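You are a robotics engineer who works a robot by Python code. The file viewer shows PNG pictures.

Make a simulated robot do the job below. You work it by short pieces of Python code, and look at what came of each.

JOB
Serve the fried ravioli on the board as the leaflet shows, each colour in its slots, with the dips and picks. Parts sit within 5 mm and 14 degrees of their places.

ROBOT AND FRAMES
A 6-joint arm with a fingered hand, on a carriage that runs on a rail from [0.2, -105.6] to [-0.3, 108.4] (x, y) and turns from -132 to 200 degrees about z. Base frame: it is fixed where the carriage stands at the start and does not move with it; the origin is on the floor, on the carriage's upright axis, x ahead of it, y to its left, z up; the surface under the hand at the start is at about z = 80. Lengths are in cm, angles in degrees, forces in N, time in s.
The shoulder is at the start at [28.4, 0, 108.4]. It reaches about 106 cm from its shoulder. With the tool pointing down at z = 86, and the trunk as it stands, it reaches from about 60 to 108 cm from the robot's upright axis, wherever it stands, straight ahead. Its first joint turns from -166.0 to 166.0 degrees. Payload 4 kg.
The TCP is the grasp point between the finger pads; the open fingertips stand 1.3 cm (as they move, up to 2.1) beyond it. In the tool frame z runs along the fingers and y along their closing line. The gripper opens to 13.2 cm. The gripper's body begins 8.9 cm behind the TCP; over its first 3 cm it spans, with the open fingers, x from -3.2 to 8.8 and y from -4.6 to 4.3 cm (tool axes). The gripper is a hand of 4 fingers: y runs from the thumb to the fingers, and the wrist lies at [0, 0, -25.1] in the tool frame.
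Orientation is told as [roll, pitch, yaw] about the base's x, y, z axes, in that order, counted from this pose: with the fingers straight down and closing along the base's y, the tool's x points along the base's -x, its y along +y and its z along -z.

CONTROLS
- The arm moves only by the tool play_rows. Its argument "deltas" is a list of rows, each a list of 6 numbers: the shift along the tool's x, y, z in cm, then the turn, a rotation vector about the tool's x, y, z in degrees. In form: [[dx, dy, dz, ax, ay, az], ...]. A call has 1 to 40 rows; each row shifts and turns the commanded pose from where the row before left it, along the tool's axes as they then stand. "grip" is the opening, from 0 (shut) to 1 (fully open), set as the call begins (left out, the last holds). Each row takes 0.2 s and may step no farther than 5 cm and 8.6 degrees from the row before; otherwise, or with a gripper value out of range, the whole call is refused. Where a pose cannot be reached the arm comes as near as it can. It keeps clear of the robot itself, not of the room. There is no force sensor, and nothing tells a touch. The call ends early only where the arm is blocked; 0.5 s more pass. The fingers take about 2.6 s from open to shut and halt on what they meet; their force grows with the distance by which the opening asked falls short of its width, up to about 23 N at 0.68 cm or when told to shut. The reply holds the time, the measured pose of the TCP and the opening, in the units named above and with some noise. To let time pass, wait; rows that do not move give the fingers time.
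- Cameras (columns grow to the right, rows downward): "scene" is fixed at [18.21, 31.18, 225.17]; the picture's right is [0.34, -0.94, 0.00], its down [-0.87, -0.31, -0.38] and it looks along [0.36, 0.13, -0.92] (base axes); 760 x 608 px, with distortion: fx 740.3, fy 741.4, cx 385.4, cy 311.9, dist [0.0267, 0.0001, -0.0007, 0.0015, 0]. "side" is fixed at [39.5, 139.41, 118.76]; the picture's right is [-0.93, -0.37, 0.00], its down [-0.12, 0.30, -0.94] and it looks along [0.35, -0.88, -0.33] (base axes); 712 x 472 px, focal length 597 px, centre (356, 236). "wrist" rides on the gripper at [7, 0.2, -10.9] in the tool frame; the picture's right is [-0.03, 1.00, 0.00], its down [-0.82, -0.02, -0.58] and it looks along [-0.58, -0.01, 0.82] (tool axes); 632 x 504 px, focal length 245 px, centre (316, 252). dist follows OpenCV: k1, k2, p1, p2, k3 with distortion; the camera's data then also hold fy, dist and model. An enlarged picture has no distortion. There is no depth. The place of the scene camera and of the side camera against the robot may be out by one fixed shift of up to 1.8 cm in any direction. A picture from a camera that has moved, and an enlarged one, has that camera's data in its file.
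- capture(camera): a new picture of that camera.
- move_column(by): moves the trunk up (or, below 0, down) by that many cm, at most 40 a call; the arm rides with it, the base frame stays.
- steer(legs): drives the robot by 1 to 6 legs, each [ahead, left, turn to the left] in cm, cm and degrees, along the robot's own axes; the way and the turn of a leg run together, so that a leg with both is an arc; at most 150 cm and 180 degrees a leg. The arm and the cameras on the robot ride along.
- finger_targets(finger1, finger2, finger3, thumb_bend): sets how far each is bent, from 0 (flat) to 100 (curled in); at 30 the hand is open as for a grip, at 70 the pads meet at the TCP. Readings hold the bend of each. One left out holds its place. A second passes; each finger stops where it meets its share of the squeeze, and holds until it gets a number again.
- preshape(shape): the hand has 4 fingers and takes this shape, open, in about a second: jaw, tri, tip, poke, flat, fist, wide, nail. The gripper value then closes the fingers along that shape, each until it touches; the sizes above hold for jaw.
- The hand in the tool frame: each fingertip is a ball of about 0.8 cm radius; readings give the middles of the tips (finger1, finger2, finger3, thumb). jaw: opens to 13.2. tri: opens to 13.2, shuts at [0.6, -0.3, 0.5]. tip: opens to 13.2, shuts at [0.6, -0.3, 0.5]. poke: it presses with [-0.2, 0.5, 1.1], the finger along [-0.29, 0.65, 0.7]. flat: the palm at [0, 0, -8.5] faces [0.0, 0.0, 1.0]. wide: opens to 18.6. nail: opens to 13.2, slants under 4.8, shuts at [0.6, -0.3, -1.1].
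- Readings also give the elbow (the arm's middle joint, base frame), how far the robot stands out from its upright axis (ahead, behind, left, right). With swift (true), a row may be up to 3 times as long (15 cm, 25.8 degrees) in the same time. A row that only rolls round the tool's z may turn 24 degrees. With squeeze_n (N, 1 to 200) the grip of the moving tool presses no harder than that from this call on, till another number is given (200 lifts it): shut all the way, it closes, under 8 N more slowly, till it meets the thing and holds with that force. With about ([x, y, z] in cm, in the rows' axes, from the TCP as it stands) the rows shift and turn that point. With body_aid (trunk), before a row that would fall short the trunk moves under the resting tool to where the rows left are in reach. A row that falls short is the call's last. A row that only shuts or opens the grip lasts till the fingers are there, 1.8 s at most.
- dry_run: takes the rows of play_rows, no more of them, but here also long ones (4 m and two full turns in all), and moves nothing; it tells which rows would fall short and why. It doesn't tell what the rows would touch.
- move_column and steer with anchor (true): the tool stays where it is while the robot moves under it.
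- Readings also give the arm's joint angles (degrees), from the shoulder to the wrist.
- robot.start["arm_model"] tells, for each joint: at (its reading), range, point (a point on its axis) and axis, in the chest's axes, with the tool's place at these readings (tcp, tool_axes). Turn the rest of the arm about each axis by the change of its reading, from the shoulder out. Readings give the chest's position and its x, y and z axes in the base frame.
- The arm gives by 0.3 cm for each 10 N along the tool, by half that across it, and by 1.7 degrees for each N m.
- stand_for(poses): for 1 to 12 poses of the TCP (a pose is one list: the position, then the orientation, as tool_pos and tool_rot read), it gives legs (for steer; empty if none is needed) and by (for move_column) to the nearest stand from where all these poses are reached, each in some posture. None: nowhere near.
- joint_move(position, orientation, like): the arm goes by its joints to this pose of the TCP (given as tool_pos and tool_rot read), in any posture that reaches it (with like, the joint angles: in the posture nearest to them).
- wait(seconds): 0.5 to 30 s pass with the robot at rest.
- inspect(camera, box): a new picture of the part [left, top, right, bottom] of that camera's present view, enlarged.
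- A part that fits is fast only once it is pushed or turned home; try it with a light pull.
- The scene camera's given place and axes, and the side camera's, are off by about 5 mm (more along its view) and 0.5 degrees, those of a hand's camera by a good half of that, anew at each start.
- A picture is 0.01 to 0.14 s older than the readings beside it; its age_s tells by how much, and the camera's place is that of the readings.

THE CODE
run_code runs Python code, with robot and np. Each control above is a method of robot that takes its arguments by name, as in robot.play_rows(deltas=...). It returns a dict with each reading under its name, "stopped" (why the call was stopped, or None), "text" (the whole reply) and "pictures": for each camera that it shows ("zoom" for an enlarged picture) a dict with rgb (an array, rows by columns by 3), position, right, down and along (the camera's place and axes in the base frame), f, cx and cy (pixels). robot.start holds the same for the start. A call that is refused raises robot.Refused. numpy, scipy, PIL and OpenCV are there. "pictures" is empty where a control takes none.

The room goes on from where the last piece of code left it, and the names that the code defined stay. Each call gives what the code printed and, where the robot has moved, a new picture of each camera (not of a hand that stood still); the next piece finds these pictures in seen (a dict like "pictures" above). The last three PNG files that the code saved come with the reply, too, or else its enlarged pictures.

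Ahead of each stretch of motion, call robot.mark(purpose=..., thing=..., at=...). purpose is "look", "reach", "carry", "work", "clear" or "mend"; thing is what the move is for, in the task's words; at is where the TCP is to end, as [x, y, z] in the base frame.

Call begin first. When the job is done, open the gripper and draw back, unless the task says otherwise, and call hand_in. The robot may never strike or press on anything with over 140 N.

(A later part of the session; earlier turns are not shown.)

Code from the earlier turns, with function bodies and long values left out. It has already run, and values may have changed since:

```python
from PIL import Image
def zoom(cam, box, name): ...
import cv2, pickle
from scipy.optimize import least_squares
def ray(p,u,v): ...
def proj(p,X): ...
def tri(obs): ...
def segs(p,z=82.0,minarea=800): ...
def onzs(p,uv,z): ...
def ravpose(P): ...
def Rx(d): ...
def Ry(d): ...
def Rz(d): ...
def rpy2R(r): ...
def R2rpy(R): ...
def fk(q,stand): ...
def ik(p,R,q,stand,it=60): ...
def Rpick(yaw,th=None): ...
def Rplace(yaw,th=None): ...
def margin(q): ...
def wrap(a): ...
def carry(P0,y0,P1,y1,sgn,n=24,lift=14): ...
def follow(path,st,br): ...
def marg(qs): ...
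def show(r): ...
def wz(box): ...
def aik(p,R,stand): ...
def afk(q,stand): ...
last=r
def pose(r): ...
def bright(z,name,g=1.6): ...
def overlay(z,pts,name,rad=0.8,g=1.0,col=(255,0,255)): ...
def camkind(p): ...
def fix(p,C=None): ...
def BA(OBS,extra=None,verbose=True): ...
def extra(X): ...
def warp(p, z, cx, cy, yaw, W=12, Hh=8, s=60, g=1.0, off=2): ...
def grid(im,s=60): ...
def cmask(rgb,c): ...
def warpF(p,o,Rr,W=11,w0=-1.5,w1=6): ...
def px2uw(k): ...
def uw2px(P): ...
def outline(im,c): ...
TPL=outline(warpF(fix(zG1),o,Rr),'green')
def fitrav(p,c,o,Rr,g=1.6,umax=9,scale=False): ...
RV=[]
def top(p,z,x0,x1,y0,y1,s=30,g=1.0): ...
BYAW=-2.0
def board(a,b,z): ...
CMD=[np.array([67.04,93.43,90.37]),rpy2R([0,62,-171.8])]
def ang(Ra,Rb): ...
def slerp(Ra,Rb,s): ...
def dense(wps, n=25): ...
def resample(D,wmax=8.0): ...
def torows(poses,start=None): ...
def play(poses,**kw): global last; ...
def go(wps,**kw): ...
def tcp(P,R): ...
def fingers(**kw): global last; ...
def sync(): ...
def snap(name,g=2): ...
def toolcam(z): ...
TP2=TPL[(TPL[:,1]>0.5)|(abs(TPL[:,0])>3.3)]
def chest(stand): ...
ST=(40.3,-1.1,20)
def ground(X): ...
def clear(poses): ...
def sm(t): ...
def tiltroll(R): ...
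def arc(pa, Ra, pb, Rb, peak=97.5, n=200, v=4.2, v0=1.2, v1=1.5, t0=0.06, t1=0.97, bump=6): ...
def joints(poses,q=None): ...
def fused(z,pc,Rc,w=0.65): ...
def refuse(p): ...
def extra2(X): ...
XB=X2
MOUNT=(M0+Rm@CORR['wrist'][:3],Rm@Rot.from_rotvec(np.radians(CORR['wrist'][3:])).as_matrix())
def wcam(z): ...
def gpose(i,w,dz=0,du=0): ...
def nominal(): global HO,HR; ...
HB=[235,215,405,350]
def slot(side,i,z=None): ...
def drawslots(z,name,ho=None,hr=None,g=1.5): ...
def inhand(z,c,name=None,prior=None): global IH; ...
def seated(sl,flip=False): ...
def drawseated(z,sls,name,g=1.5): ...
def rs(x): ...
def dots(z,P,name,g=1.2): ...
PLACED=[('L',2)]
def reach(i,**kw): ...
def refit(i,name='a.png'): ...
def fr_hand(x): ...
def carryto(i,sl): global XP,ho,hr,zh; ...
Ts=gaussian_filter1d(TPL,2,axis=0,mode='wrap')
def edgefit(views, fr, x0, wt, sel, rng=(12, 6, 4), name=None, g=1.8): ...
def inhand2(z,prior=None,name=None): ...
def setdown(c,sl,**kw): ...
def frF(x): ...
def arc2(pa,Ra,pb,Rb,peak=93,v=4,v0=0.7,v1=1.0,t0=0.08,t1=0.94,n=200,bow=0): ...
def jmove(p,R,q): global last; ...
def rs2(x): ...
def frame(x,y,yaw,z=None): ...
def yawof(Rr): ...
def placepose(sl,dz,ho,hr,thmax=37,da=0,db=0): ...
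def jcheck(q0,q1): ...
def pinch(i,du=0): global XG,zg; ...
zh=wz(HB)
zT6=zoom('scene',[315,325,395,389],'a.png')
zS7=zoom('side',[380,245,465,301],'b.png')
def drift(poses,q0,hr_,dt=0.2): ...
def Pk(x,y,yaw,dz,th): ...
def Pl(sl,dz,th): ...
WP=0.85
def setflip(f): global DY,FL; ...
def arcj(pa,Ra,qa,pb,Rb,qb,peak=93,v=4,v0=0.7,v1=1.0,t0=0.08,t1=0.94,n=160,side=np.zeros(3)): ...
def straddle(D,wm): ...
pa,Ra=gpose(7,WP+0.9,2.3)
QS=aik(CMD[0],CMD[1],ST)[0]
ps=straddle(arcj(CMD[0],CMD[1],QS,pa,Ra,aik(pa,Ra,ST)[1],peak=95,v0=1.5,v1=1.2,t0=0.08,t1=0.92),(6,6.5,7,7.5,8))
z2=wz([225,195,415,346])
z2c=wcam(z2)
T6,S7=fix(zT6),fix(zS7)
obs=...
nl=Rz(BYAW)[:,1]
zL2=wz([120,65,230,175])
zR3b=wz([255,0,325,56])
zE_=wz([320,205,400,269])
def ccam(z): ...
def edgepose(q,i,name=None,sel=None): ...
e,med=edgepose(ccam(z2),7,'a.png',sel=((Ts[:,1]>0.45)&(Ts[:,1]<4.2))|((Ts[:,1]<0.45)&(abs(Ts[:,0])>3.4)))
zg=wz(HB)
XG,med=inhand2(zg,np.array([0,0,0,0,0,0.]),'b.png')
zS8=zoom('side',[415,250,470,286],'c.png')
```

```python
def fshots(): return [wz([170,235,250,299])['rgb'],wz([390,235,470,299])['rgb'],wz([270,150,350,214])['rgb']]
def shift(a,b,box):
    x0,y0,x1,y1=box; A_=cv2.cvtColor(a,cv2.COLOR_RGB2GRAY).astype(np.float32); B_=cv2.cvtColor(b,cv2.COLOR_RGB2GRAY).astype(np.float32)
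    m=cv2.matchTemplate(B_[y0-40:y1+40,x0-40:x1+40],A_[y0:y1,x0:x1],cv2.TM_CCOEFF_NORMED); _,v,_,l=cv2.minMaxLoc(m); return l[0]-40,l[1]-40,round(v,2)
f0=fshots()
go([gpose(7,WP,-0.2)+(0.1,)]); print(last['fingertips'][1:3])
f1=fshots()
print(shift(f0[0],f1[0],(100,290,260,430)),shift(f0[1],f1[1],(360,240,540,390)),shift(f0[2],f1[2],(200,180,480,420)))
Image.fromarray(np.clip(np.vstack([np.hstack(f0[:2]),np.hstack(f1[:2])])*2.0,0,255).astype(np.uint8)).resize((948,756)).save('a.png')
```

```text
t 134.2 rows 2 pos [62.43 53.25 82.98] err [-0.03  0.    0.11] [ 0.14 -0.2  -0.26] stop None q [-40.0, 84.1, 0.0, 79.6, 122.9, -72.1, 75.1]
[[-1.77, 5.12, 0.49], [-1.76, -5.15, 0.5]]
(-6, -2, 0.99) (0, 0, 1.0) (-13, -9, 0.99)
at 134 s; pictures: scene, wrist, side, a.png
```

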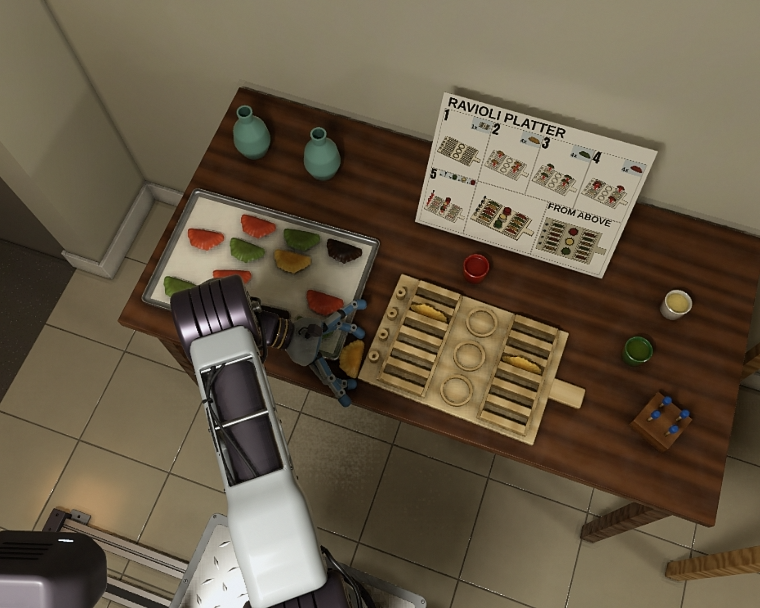

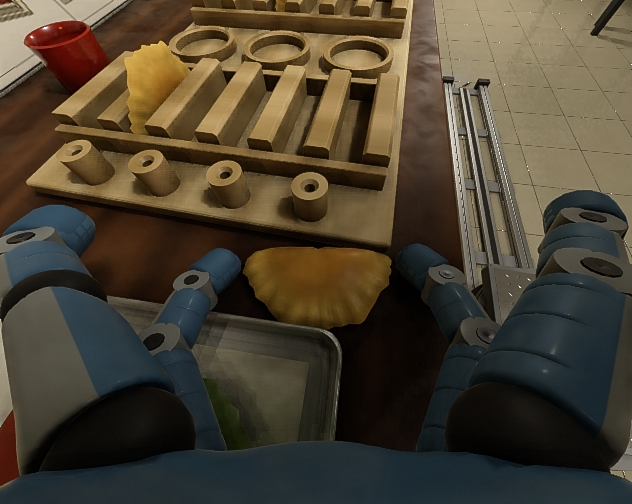

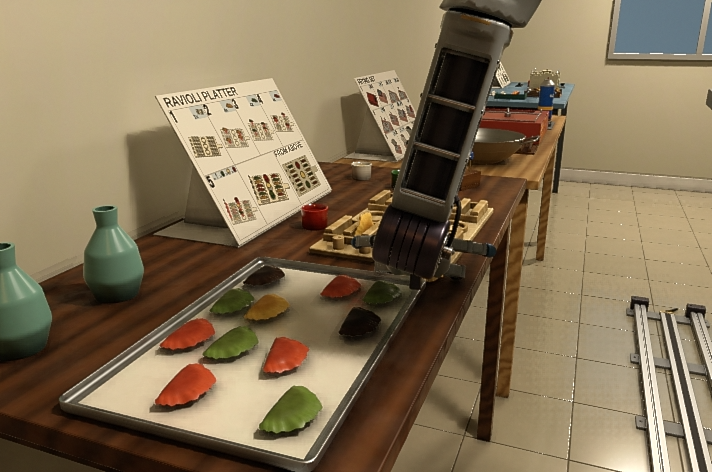

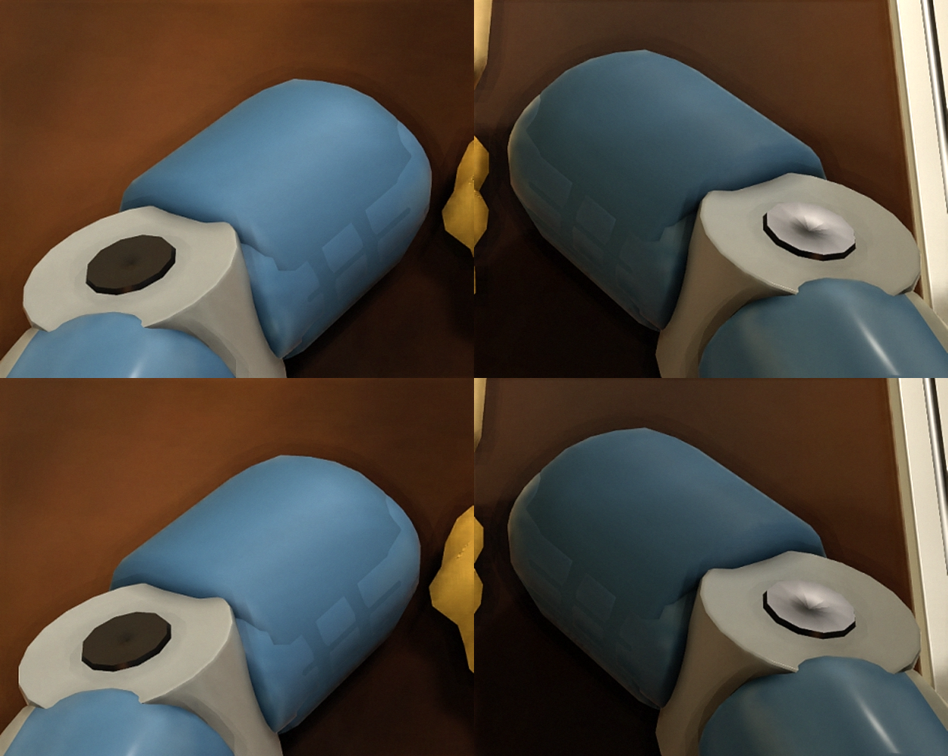

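```python
ZP=81.12; nominal()
fingers(finger2=52,finger3=52)
zg=wz(HB); XG,med=inhand2(zg,np.array([0,0,0,0,0,0.]),'a.png')
t=np.array(last['fingertips']); assert abs(t[1,1]-t[2,1]-9.15)<0.4
p,R=CMD; o,Rr=frame(*RV[7][1:]); piv=o+Rr@np.array([4.0,0.3,0])
def rot_about(p,R,piv,M,d): return piv+M@(p-piv)+np.array(d),M@R
go([(p+[0,0,0.15],R,0.2),rot_about(p,R,piv,Rz(-5),[0,0,0.3])+(0.2,),rot_about(p,R,piv,Rz(-6),[0,-0.1,0.8])+(0.25,),rot_about(p,R,piv,Rz(-6),[0.3,-0.2,1.8])+(0.4,)]); print(last['fingertips'][1:3])
zg=wz(HB); XG,med=inhand2(zg,np.array([0,0,0,0,0,0.]),'b.png')
```

```text
bend [2.0, 47.0, 46.0, 0.0] tips [[-1.76, 4.52, 0.48], [-1.8, -4.78, 0.56]] None
inhand [-0.11 -0.01  0.06 -4.3  -0.31 -0.55] med 0.84
t 137.2 rows 8 pos [62.91 52.65 84.74] err [0.09 0.02 0.07] [0.2  0.02 0.29] stop None q [-38.2, 82.8, 0.0, 77.5, 127.3, -75.0, 72.6]
[[-1.76, 4.52, 0.48], [-1.8, -4.78, 0.56]]
inhand [-0.1  -0.05  0.08  3.76 -0.72 -0.48] med 0.55
at 137 s; pictures: scene, wrist, side, a.png, b.png
```

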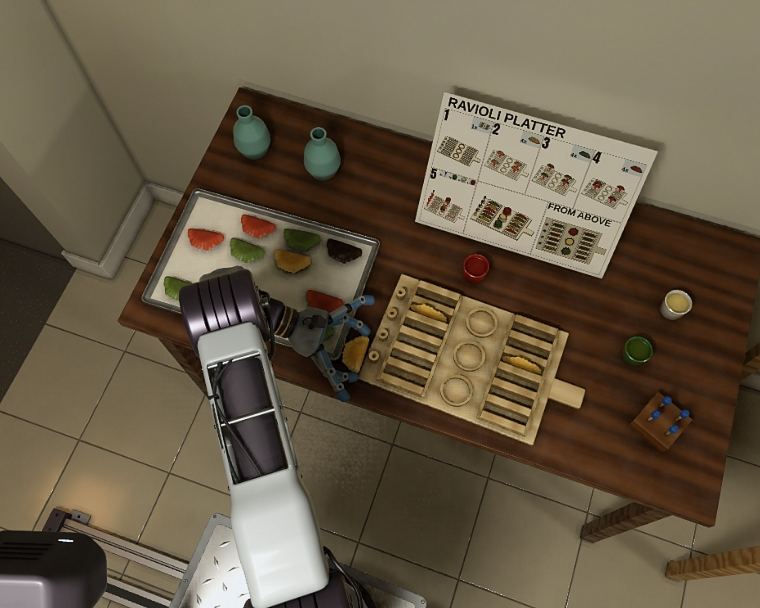

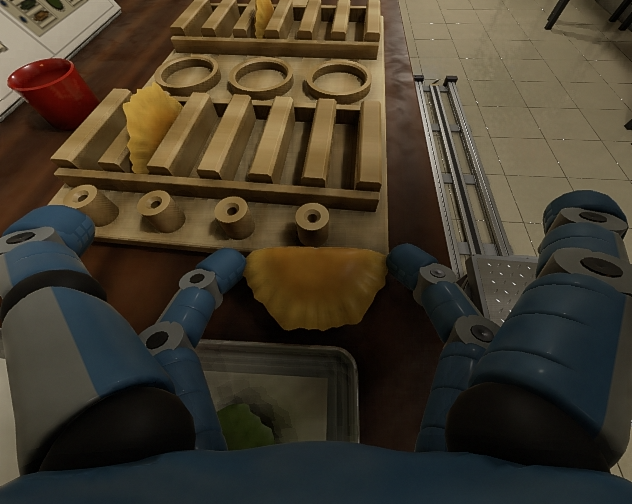

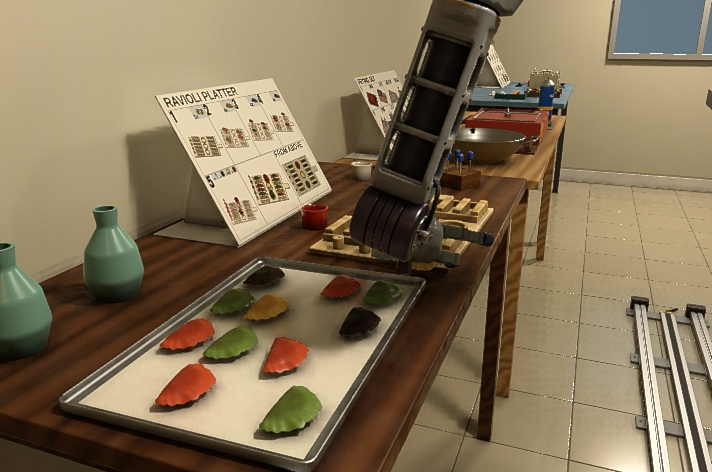

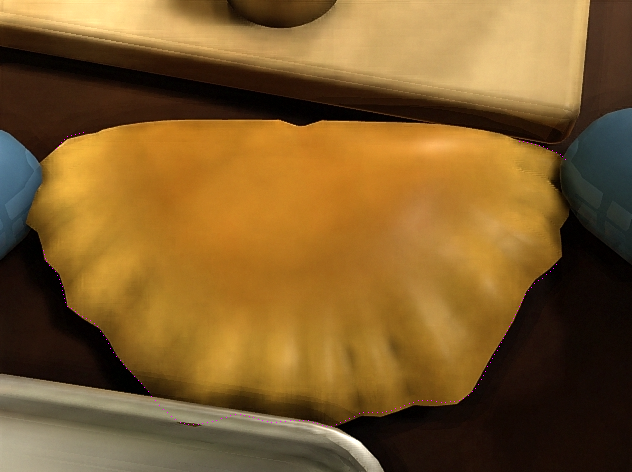

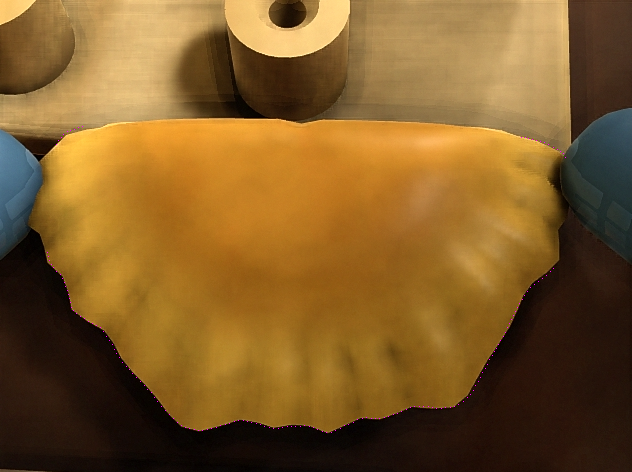

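```python
XP=XG.copy(); XP[3]+=2; ho,hr=fr_hand(XP); pb,Rb=placepose(('L',6),2,ho,hr,33); print(tiltroll(Rb))
QS=aik(CMD[0],CMD[1],ST)[1]
pc=straddle(arcj(CMD[0],CMD[1],QS,pb,Rb,aik(pb,Rb,ST)[0],peak=91,v=1.2,v0=0.5,v1=0.5,t0=0.12,t1=0.93,side=np.array([6.,0,0])),(2.2,2.25,2.3,2.35,2.4)); Q=joints(pc,QS)
print(len(pc),clear(pc).round(1),drift(pc,QS,hr)[-1],Q[:,5].round())
robot.mark(purpose="carry",thing="yellow ravioli",at=placepose(('L',6),0,ho,hr,33)[0].tolist())
def held(name=None):
    global XP,zh
    t=np.array(last['fingertips']); zh=wz(HB); print('gap',round(t[1,1]-t[2,1],2)); XP,med=inhand2(zh,XP,name); return abs(t[1,1]-t[2,1]-9.2)<0.35
k=len(pc)//3
play(pc[:k]); ok=held('a.png')
```

```text
(np.float64(178.4051287710885), np.float64(31.788786539210808), np.float64(8.958010648881173e-15))
68 [ 2.1  3.3  4.5  5.5  6.1  6.5  1.2  1.4  1.7  1.9  2.   2.2  2.3  2.5  2.6  2.7  2.8  2.9  3.   3.1  3.1  3.2  3.2  3.3  3.3  3.3  3.3  3.3  3.3  3.3  3.3
  3.3  3.3  3.3  3.2  3.2  3.2  3.1  3.1  3.1  3.   3.   2.9  2.9  2.9  2.8  2.8  2.7  2.7  2.6  2.6  2.5  2.5  2.4  2.4  2.3  2.3  2.2  2.1  2.   1.9  1.8
  1.6  1.4  1.1  0.6 -0.4 -1.1] [-0.19 -0.09  0.03  0.02] [-75. -75. -75. -74. -72. -70. -68. -65. -63. -61. -59. -57. -55. -53. -50. -48. -46. -44. -42. -40. -38. -35. -33. -31. -29. -27. -24. -22. -20. -18. -15.
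 -13. -11.  -8.  -6.  -4.  -1.   1.   4.   6.   8.  11.  13.  16.  18.  20.  23.  25.  27.  30.  32.  34.  36.  39.  41.  43.  45.  47.  49.  51.  53.  54.
  56.  58.  59.  61.  61.  60.]
t 141.9 rows 22 pos [67.71 48.98 92.08] err [0.02 0.01 0.09] [ 0.06  0.39 -0.01] stop None q [-26.2, 57.1, 0.0, 111.2, 91.3, -35.2, 77.7]
gap 9.3
inhand [-0.11 -0.08  0.13  5.76 -1.07 -0.62] med 0.47
at 142 s; pictures: scene, wrist, side, a.png
```

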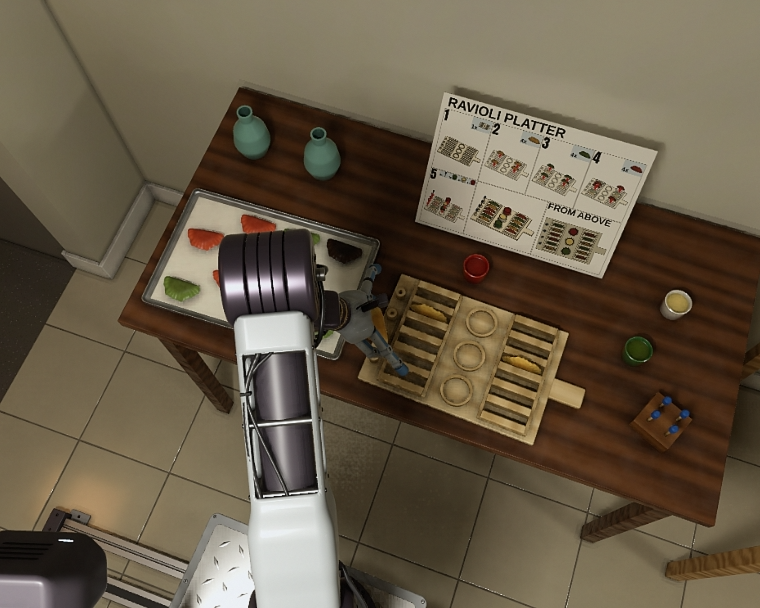

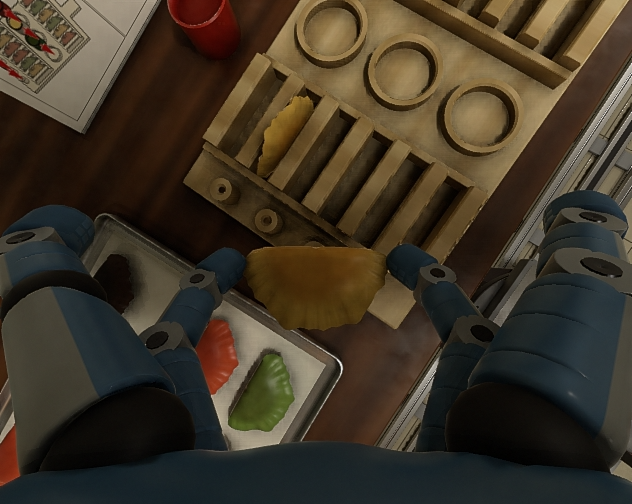

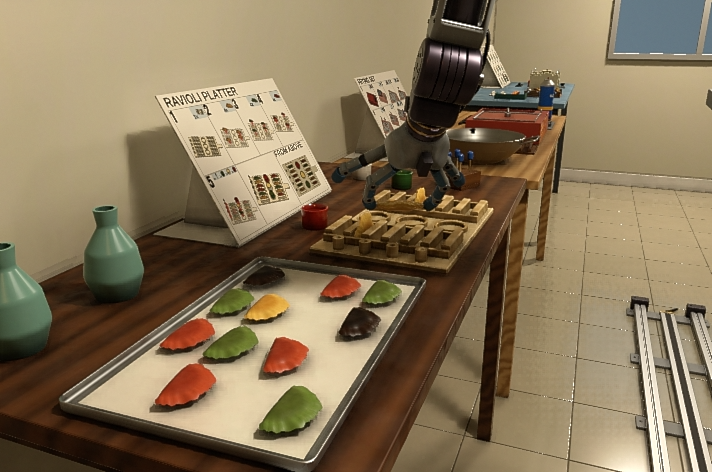

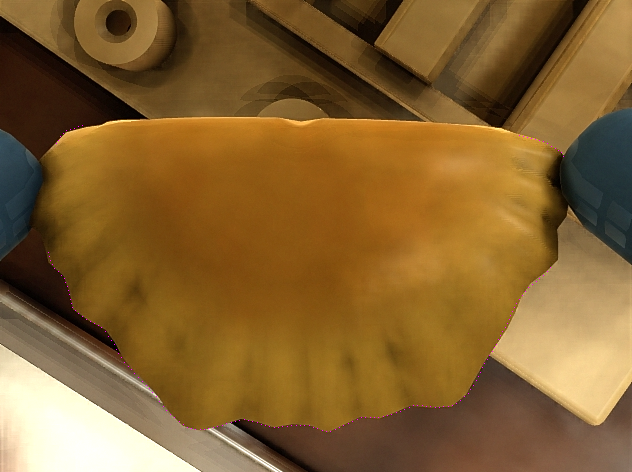

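```python
play(pc[k:k+26]); ok=held('a.png')
if ok and XP[1]>-0.25:
    play(pc[k+26:]); ok=held('a.png'); ho,hr=fr_hand(XP)
    zP2=zoom('side',[395,195,485,255],'c.png'); drawslots(zP2,'c.png',ho,hr)
    zP1=wz([170,110,470,350]); drawslots(zP1,'b.png',ho,hr)
```

```text
t 147.6 rows 26 pos [66.99 44.2  90.95] err [-0.18  0.03  0.11] [-0.12  0.25 -0.23] stop None q [-0.5, 55.5, 0.0, 103.8, 29.5, 25.1, 88.7]
gap 9.3
inhand [-0.12 -0.1   0.15  5.22 -0.94 -0.65] med 0.46
t 151.9 rows 20 pos [63.09 42.79 85.68] err [-0.07  0.05  0.05] [0.   0.11 0.19] stop None q [-3.8, 71.6, 0.0, 79.8, 2.3, 60.4, 92.1]
gap 9.3
inhand [-0.12 -0.11  0.17  3.66 -0.77 -0.69] med 0.48
at 152 s; pictures: scene, wrist, side, a.png, c.png, b.png
```

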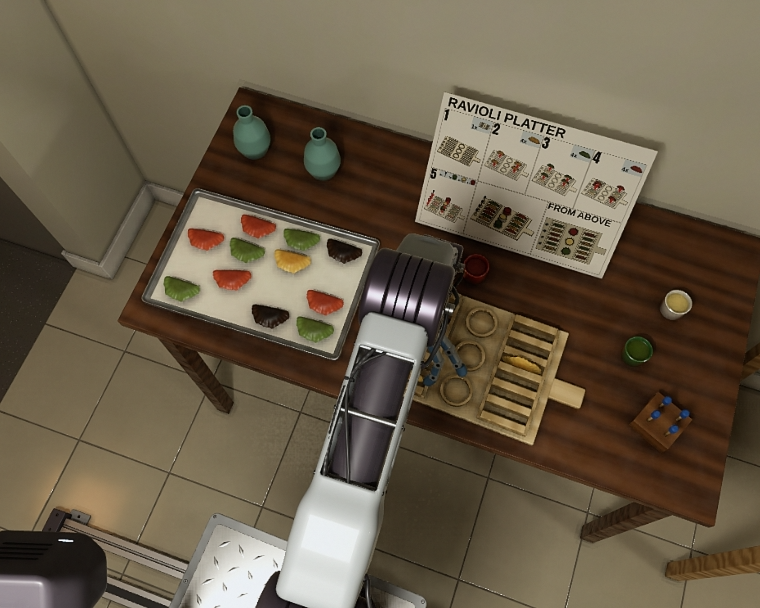

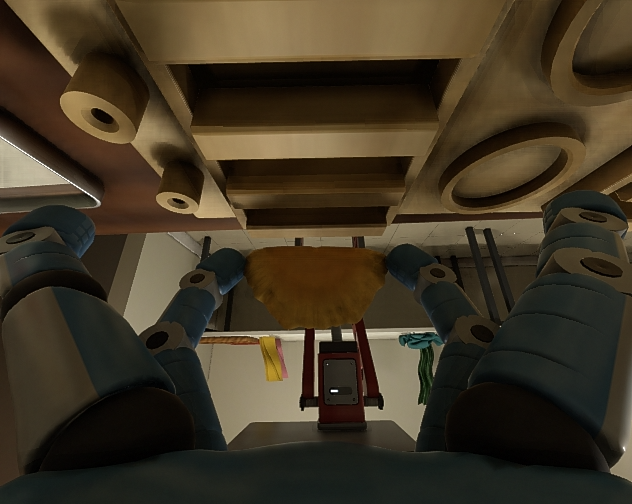

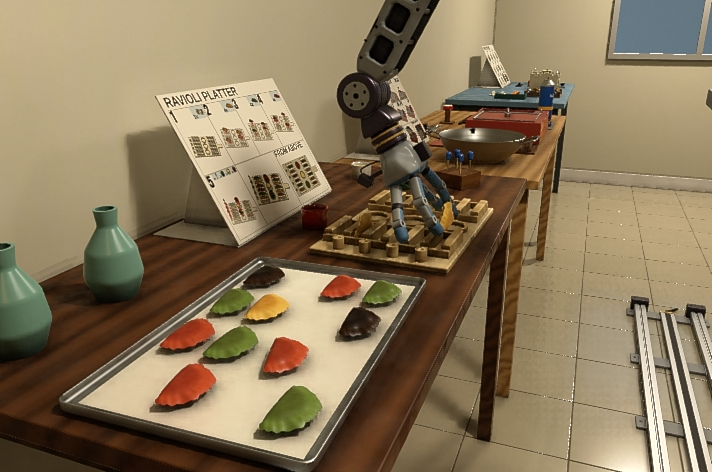

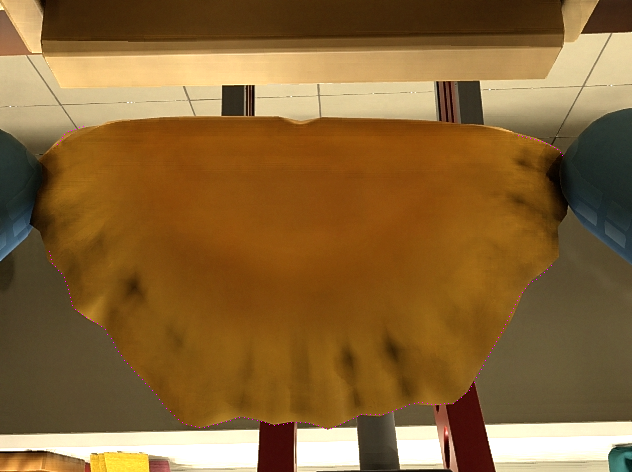

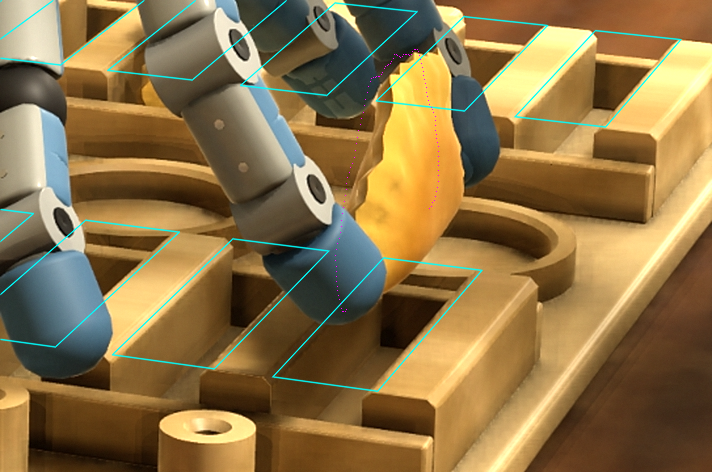

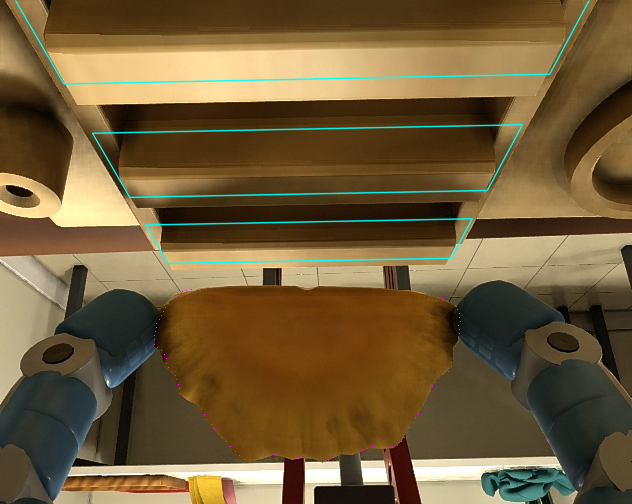

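```python
zH_=wz([40,40,230,230]); bright(zH_,'a.png',1.5)
print([proj(ccam(zH_),XB[n]) for n in('h1','h2')], zH_['rgb'].shape)
p,R=CMD; tips=np.array(last['fingertips'])*[1,1.04,1]@R.T+p
overlay(fix(zP2),tips,'c.png',rad=0.95,g=1.3)
zQ=wz([130,20,480,250]); drawslots(zQ,'b.png')
q=fix(zH_); print(q['position']-ccam(zH_)['position'])
```

```text
[array([[442.88, 454.35]]), array([[254.41, 256.22]])] (504, 632, 3)
[ 0.02  0.16 -0.05]
at 152 s; pictures: a.png, c.png, b.png
```

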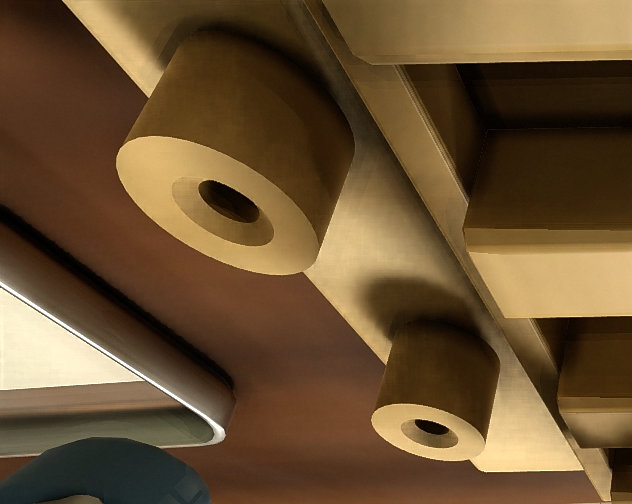

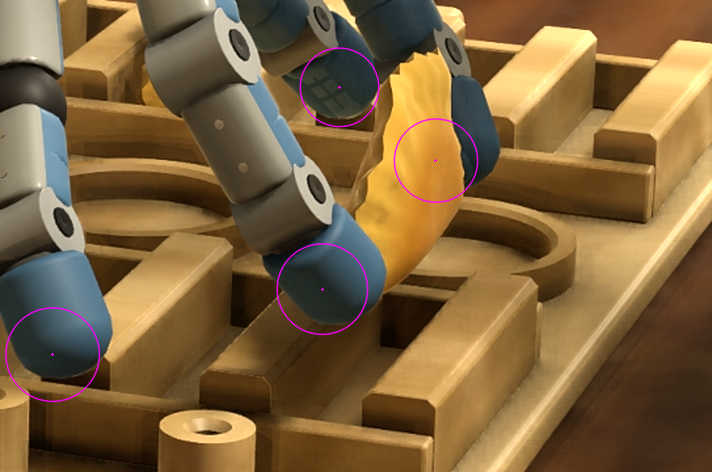

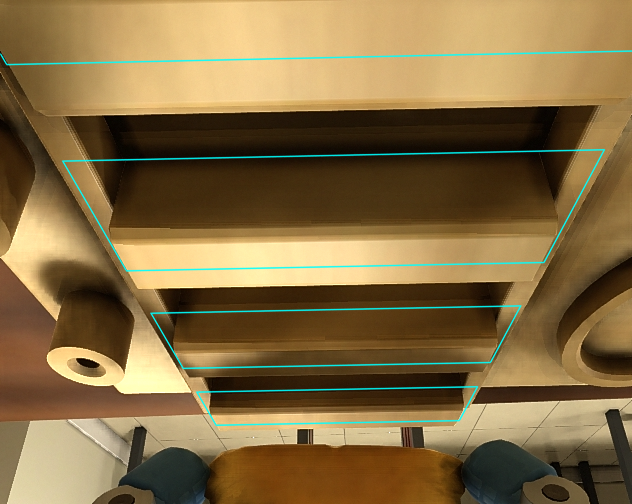

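```python
qH=ccam(zH_)
def resd(d):
    r=list((proj(qH,XB['h2']-d)[0]-[222.5,210.5])/2)+list((proj(qH,XB['h1']-d)[0]-[429,432])/2)
    return np.array(r)
s=least_squares(resd,np.zeros(3)); print(s.x,s.fun)
dOFF=s.x
print(proj(fix(zP2),tips+dOFF))
def drawslots2(z,name,d,g=1.5):
    q=ccam(z); q['position']=q['position']+d; im=np.clip(z['rgb'].astype(float)*g,0,255).astype(np.uint8)
    for sd_ in 'LR':
        for i in range(1,7):
            S=slot(sd_,i); c=[S+Rz(BYAW)@np.array([a,b,0]) for a,b in((-1.15,-4.37),(-1.15,4.37),(1.15,4.37),(1.15,-4.37))]
            if min((np.array(c)-q['position'])@q['along'])>1: cv2.polylines(im,[(proj(q,c)*8).round().astype(np.int32)],True,(0,255,255),1,cv2.LINE_AA,3)
    Image.fromarray(im).save(name)
drawslots2(zQ,'b.png',dOFF)
im=zP2['rgb'].copy()
for uv in proj(fix(zP2),(ho+TP2@hr[:,:2].T)@R.T+p+dOFF)[::5]: cv2.circle(im,tuple(uv.round().astype(int).tolist()),0,(255,0,255),-1)
z_=dict(fix(zP2)); z_['rgb']=im; overlay(z_,tips+dOFF,'c.png',rad=0.95,g=1.3)
```

```text
[-0.58  0.01  0.16] [-0.01  0.01  0.02 -0.02]
[[362.58  83.13]
 [460.8  156.32]
 [349.08 284.83]
 [ 79.49 350.39]]
at 152 s; pictures: b.png, c.png
```

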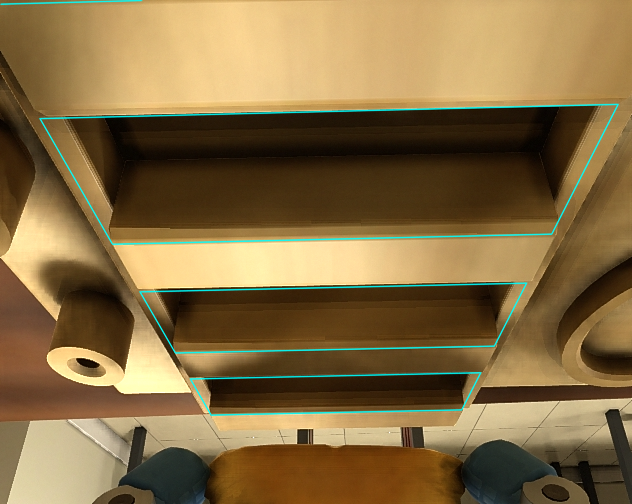

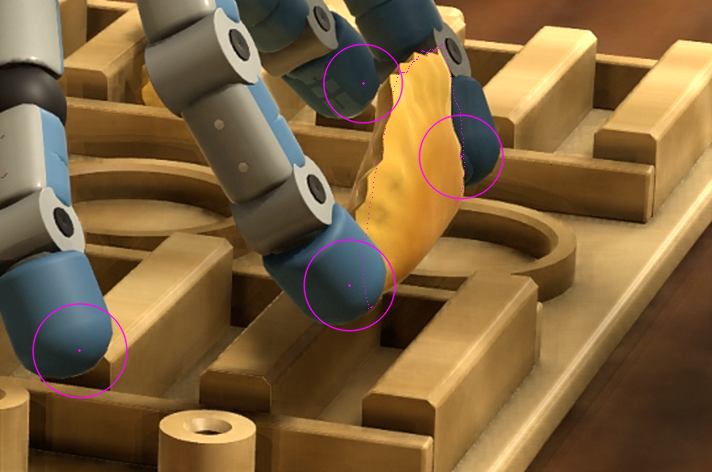

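```python
def setdown(c,sl,d=np.zeros(3),thmax=37,**kw):
    pa,Ra=placepose(sl,1.7,ho,hr,thmax,**kw); pb,Rb=placepose(sl,0,ho,hr,thmax,**kw); print('theta',round(tiltroll(Rb)[1],1))
    robot.mark(purpose="carry",thing=c+" ravioli",at=(pb-d).tolist())
    go([(pa-d,Ra,0.4),(pb-d,Rb,0.4)]); t=np.array(last['fingertips']); print('gap',round(t[1,1]-t[2,1],2))
    robot.mark(purpose="clear",thing=c+" ravioli",at=(CMD[0]+[0,0,4]).tolist())
    fingers(finger2=44.6,finger3=44.6); PLACED.append(sl)
    z=wz(HB); q=ccam(z); q['position']=q['position']+d; o,Rr=seated(sl); o=o+[0,0,0.2]
    im=np.clip(z['rgb'].astype(float)*2,0,255).astype(np.uint8)
    for uv in proj(q,o+TPL[TPL[:,1]>2.3]@Rr[:,:2].T)[::5]: cv2.circle(im,tuple(uv.round().astype(int).tolist()),1,(255,0,255),-1)
    Image.fromarray(im).save('a.png')
setdown('yellow',('L',6),np.array([-0.53,0,0.18]),33)
zP2=zoom('side',[395,205,485,265],'c.png')
```

```text
theta 29.7
t 153.7 rows 7 pos [63.7  42.85 83.62] err [-0.1   0.12  0.11] [ 0.09  0.2  -0.12] stop None q [-3.8, 73.5, 0.0, 78.7, 2.4, 57.6, 92.0]
gap 9.3
bend [2.0, 44.0, 44.0, 0.0] tips [[-1.84, 5.07, 0.51], [-1.86, -5.12, 0.63]] None
at 155 s; pictures: scene, wrist, side, a.png, c.png
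```

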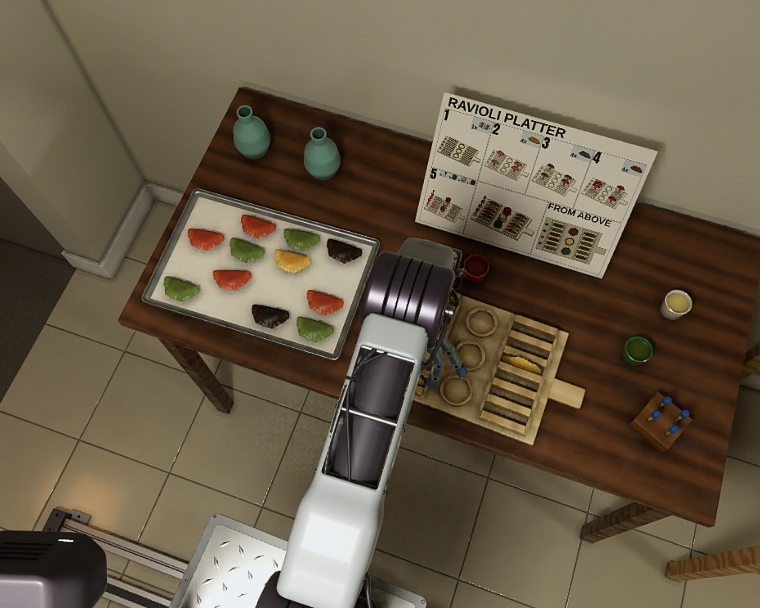

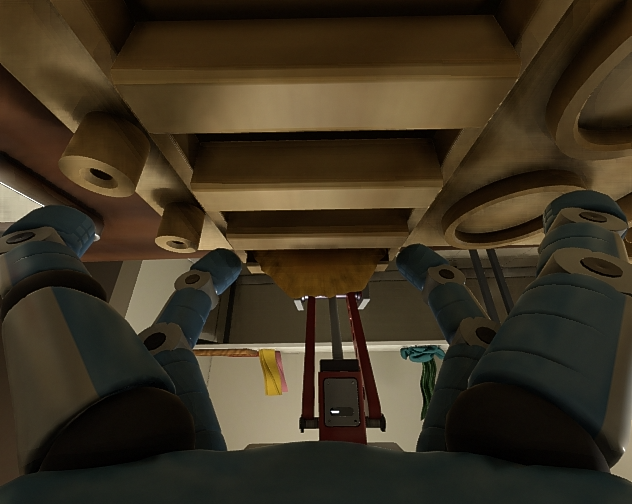

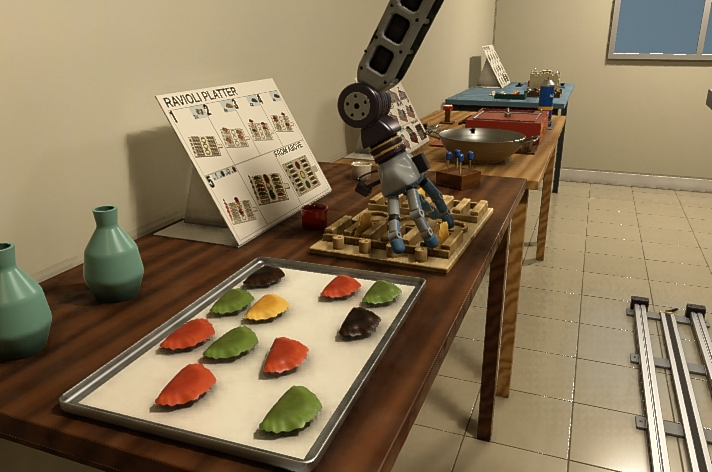

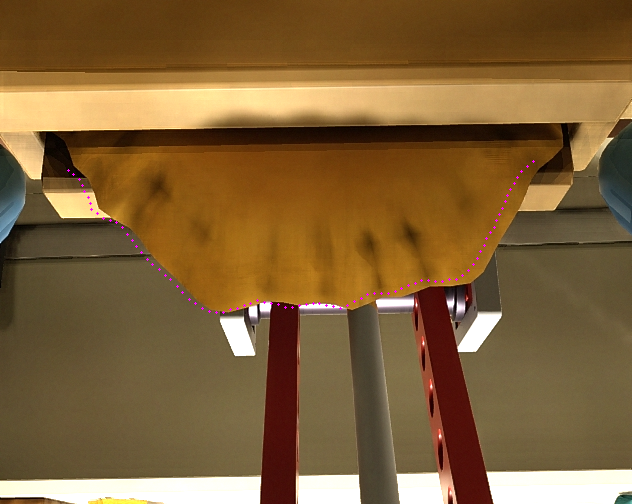

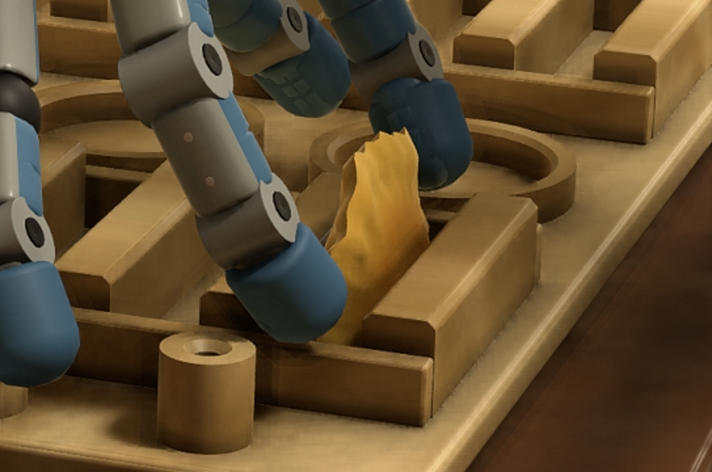

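```python
ZR=81.55; ZP=81.56; setflip(False)
def survey(ids,z=None):
    z=robot.inspect(camera='scene',box=[150,195,375,375])['pictures']['zoom'] if z is None else z
    found=[]
    for c,k in segs(z,minarea=3500):
        if cv2.contourArea(k.astype(np.float32))>9500: continue
        a,yaw,u,w=ravpose(onzs(fix(z),k,ZR)[:,:2]); found.append((c,a,yaw))
    for i in ids:
        cand=[f for f in found if f[0]==RV[i][0] and np.linalg.norm(f[1]-RV[i][1:3])<4]
        if not cand: print(i,'not seen'); continue
        f=min(cand,key=lambda f:np.linalg.norm(f[1]-RV[i][1:3]))
        o,Rr,inf=fitrav(fix(z),f[0],*frame(f[1][0]+0.25,f[1][1],f[2]-1.5)); print(i,f[0],o[:2],round(yawof(Rr),1),round(inf['med'],3))
        if inf['med']<0.07: RV[i][1:]=[o[0],o[1],yawof(Rr)]
    Image.fromarray(grid(top(fix(z),81.6,58,90,55,102,s=20),20)).save('c.png')
survey([0,1,2,3,6,8,9,10,11])
pa,Ra=gpose(6,3.4,0.9); QS=aik(CMD[0],CMD[1],ST)[0]
ps=straddle(arcj(CMD[0],CMD[1],QS,pa,Ra,aik(pa,Ra,ST)[1],peak=94,v0=1.5,v1=1.0,t0=0.1,t1=0.93),(6,6.5,7,7.5,8)); print(clear(ps).round(1)); print(robot.dry_run(deltas=torows(ps))['text'])
```

```text
Traceback (most recent call last):
  File "code84", line 16, in <module>
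    survey([0,1,2,3,6,8,9,10,11])
    ~~~~~~^^^^^^^^^^^^^^^^^^^^^^^
  File "code84", line 8, in survey
    a,yaw,u,w=ravpose(onzs(fix(z),k,ZR)[:,:2]); found.append((c,a,yaw))
              ~~~~~~~^^^^^^^^^^^^^^^^^^^^^^^^^
  File "code10", line 29, in ravpose
    k,b=np.polyfit(u[m]-uc,w[m],1)
        ~~~~~~~~~~^^^^^^^^^^^^^^^^
TypeError: expected non-empty vector for x
at 155 s; pictures: 253_zoom.png
```

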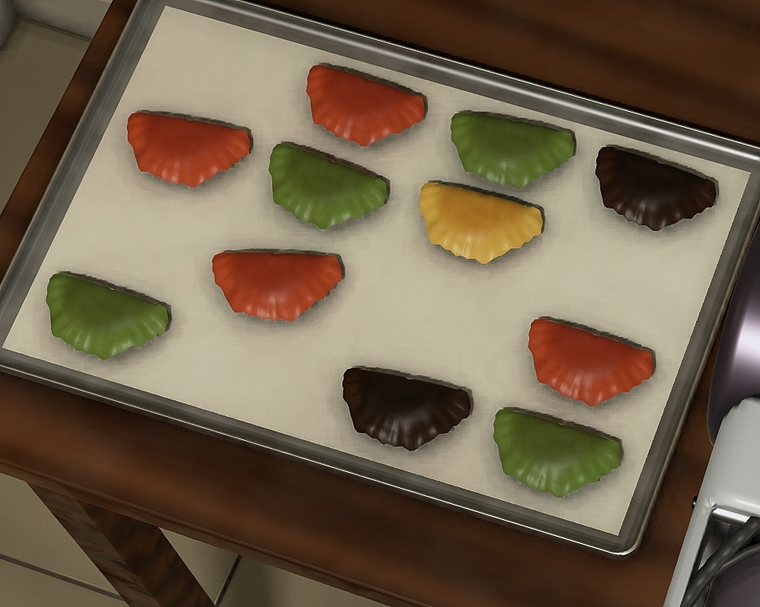

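```python
def survey(ids,z=None):
    z=robot.inspect(camera='scene',box=[150,195,375,375])['pictures']['zoom'] if z is None else z
    found=[]
    for c,k in segs(z,minarea=3500):
        try: a,yaw,u,w=ravpose(onzs(fix(z),k,ZR)[:,:2])
        except Exception: continue
        if 7.7<np.ptp(u)<8.8: found.append((c,a,yaw))
    for i in ids:
        cand=[f for f in found if f[0]==RV[i][0] and np.linalg.norm(f[1]-RV[i][1:3])<4]
        if not cand: print(i,'not seen'); continue
        f=min(cand,key=lambda f:np.linalg.norm(f[1]-RV[i][1:3]))
        o,Rr,inf=fitrav(fix(z),f[0],*frame(f[1][0]+0.25,f[1][1],f[2]-1.5)); print(i,f[0],o[:2],round(yawof(Rr),1),round(inf['med'],3))
        if inf['med']<0.07: RV[i][1:]=[o[0],o[1],yawof(Rr)]
    Image.fromarray(grid(top(fix(z),81.6,58,90,55,102,s=20),20)).save('c.png')
survey([0,1,2,3,6,8,9,10,11])
pa,Ra=gpose(6,3.4,0.9); QS=aik(CMD[0],CMD[1],ST)[0]
ps=straddle(arcj(CMD[0],CMD[1],QS,pa,Ra,aik(pa,Ra,ST)[1],peak=94,v0=1.5,v1=1.0,t0=0.1,t1=0.93),(6,6.5,7,7.5,8)); print(clear(ps).round(1)); print(robot.dry_run(deltas=torows(ps))['text'][:30])
```

```text
0 red [73.41 64.36] -0.2 0.022
1 red [72.   85.44] 16.5 0.031
2 red [78.86 94.55] 8.1 0.023
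3 red [85.46 84.73] -1.0 0.025
6 not seen
8 green [67.1  64.17] 1.5 0.019
9 green [66.26 94.15] -0.1 0.022
10 green [79.18 84.59] -3.8 0.022
11 green [85.8  74.74] 6.6 0.034
[-1.   2.4  4.4  5.4  5.9  6.2  6.4  8.3  8.9  9.6  9.1  8.4  7.4  5.6  2.3  0.1 -1.1]
every row is in reach
fingerti
at 155 s; pictures: scene, wrist, side, c.png
```

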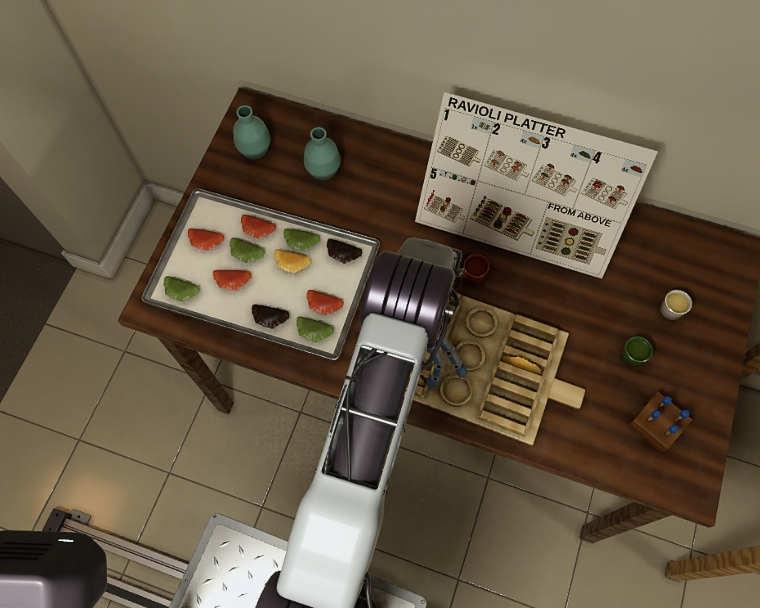

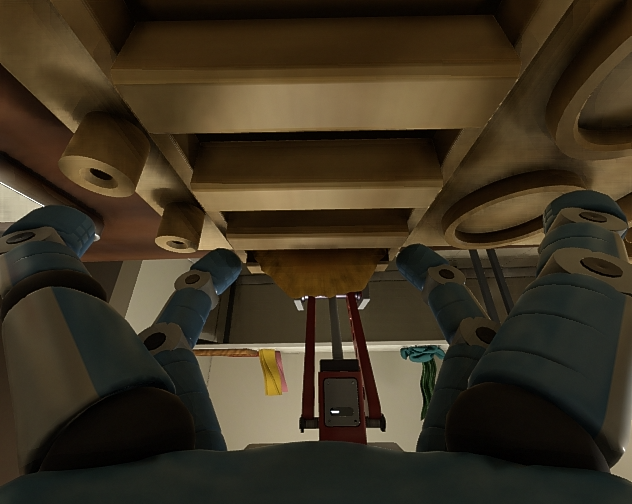

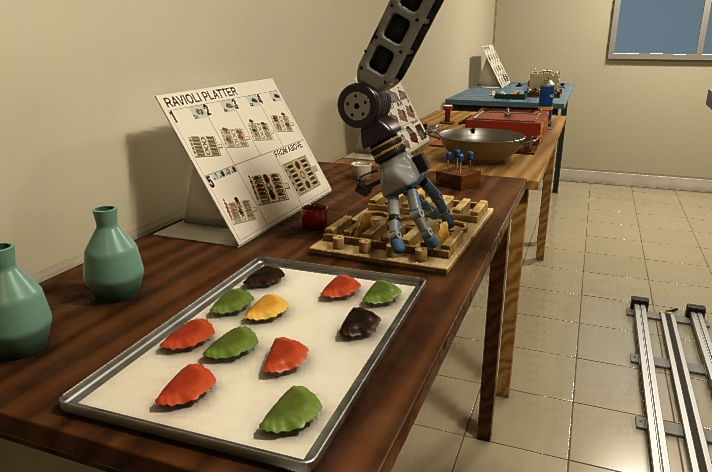

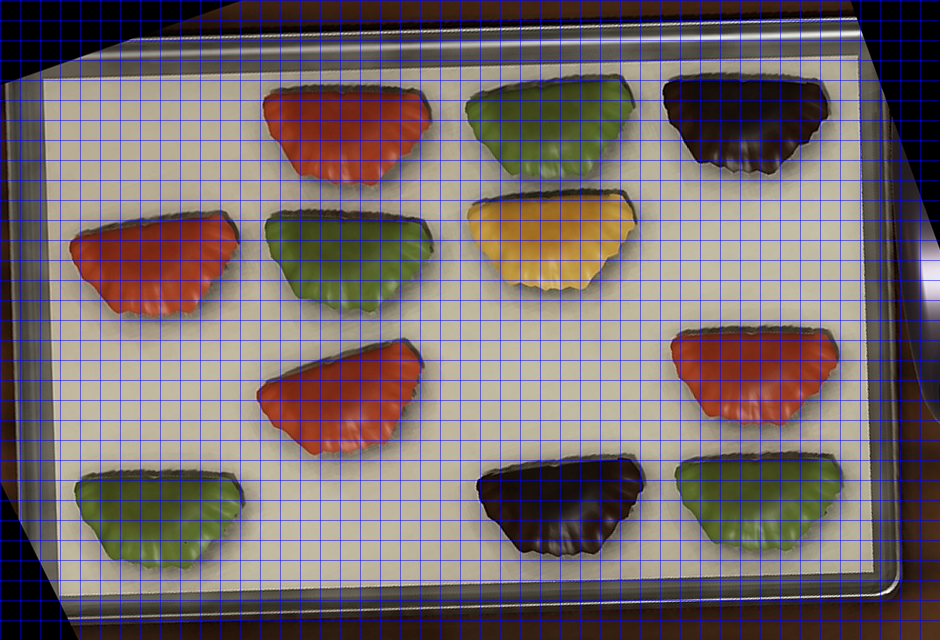

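```python
zt=robot.inspect(camera='scene',box=[150,195,375,375])['pictures']['zoom']
o,Rr,inf=fitrav(fix(zt),'yellow',*frame(80.2,74.4,3)); RV[6][1:]=[o[0],o[1],yawof(Rr)]; print(RV[6],inf['med'])
def refit(i,name='a.png'):
    z2=wz([200,170,440,361]); o,Rr,inf=fitrav(ccam(z2),RV[i][0],*frame(*RV[i][1:]))
    was=np.array(RV[i][1:]); ok=inf['med']<0.05 and np.linalg.norm(o[:2]-was[:2])<0.8
    if ok: RV[i][1:]=[o[0],o[1],yawof(Rr)]
    e,med=edgepose(ccam(z2),i,name); print('refit',o[:2],round(yawof(Rr),1),round(inf['med'],3),'edge',e,round(med,2),'was',was)
    return ok and np.linalg.norm(e[:2]-o[:2])<0.2
pa,Ra=gpose(6,3.2,0.9)
ps=straddle(arcj(CMD[0],CMD[1],QS,pa,Ra,aik(pa,Ra,ST)[1],peak=94,v0=1.5,v1=1.0,t0=0.1,t1=0.93),(6,6.5,7,7.5,8))
robot.mark(purpose="reach",thing="yellow ravioli",at=gpose(6,WP)[0].tolist())
play(ps); ok=refit(6); print(ok)
zb1=zoom('scene',[360,320,450,392],'b.png'); drawseated(zb1,[('L',6)],'b.png',1.2)
```

```text
['yellow', np.float64(80.30197624801237), np.float64(74.57357040587877), np.float64(2.289594064178364)] 0.04348511160973157
t 158.4 rows 17 pos [77.48 74.32 84.35] err [-0.01 -0.12  0.07] [ 0.09 -0.1  -0.01] stop None q [-41.5, 80.9, 0.0, 87.1, 46.0, -55.2, 80.5]
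refit [80.06 74.6 ] 3.3 0.016 edge [80.06 74.6   3.62] 0.5 was [80.3  74.57  2.29]
True
at 158 s; pictures: scene, wrist, side, a.png, b.png
```

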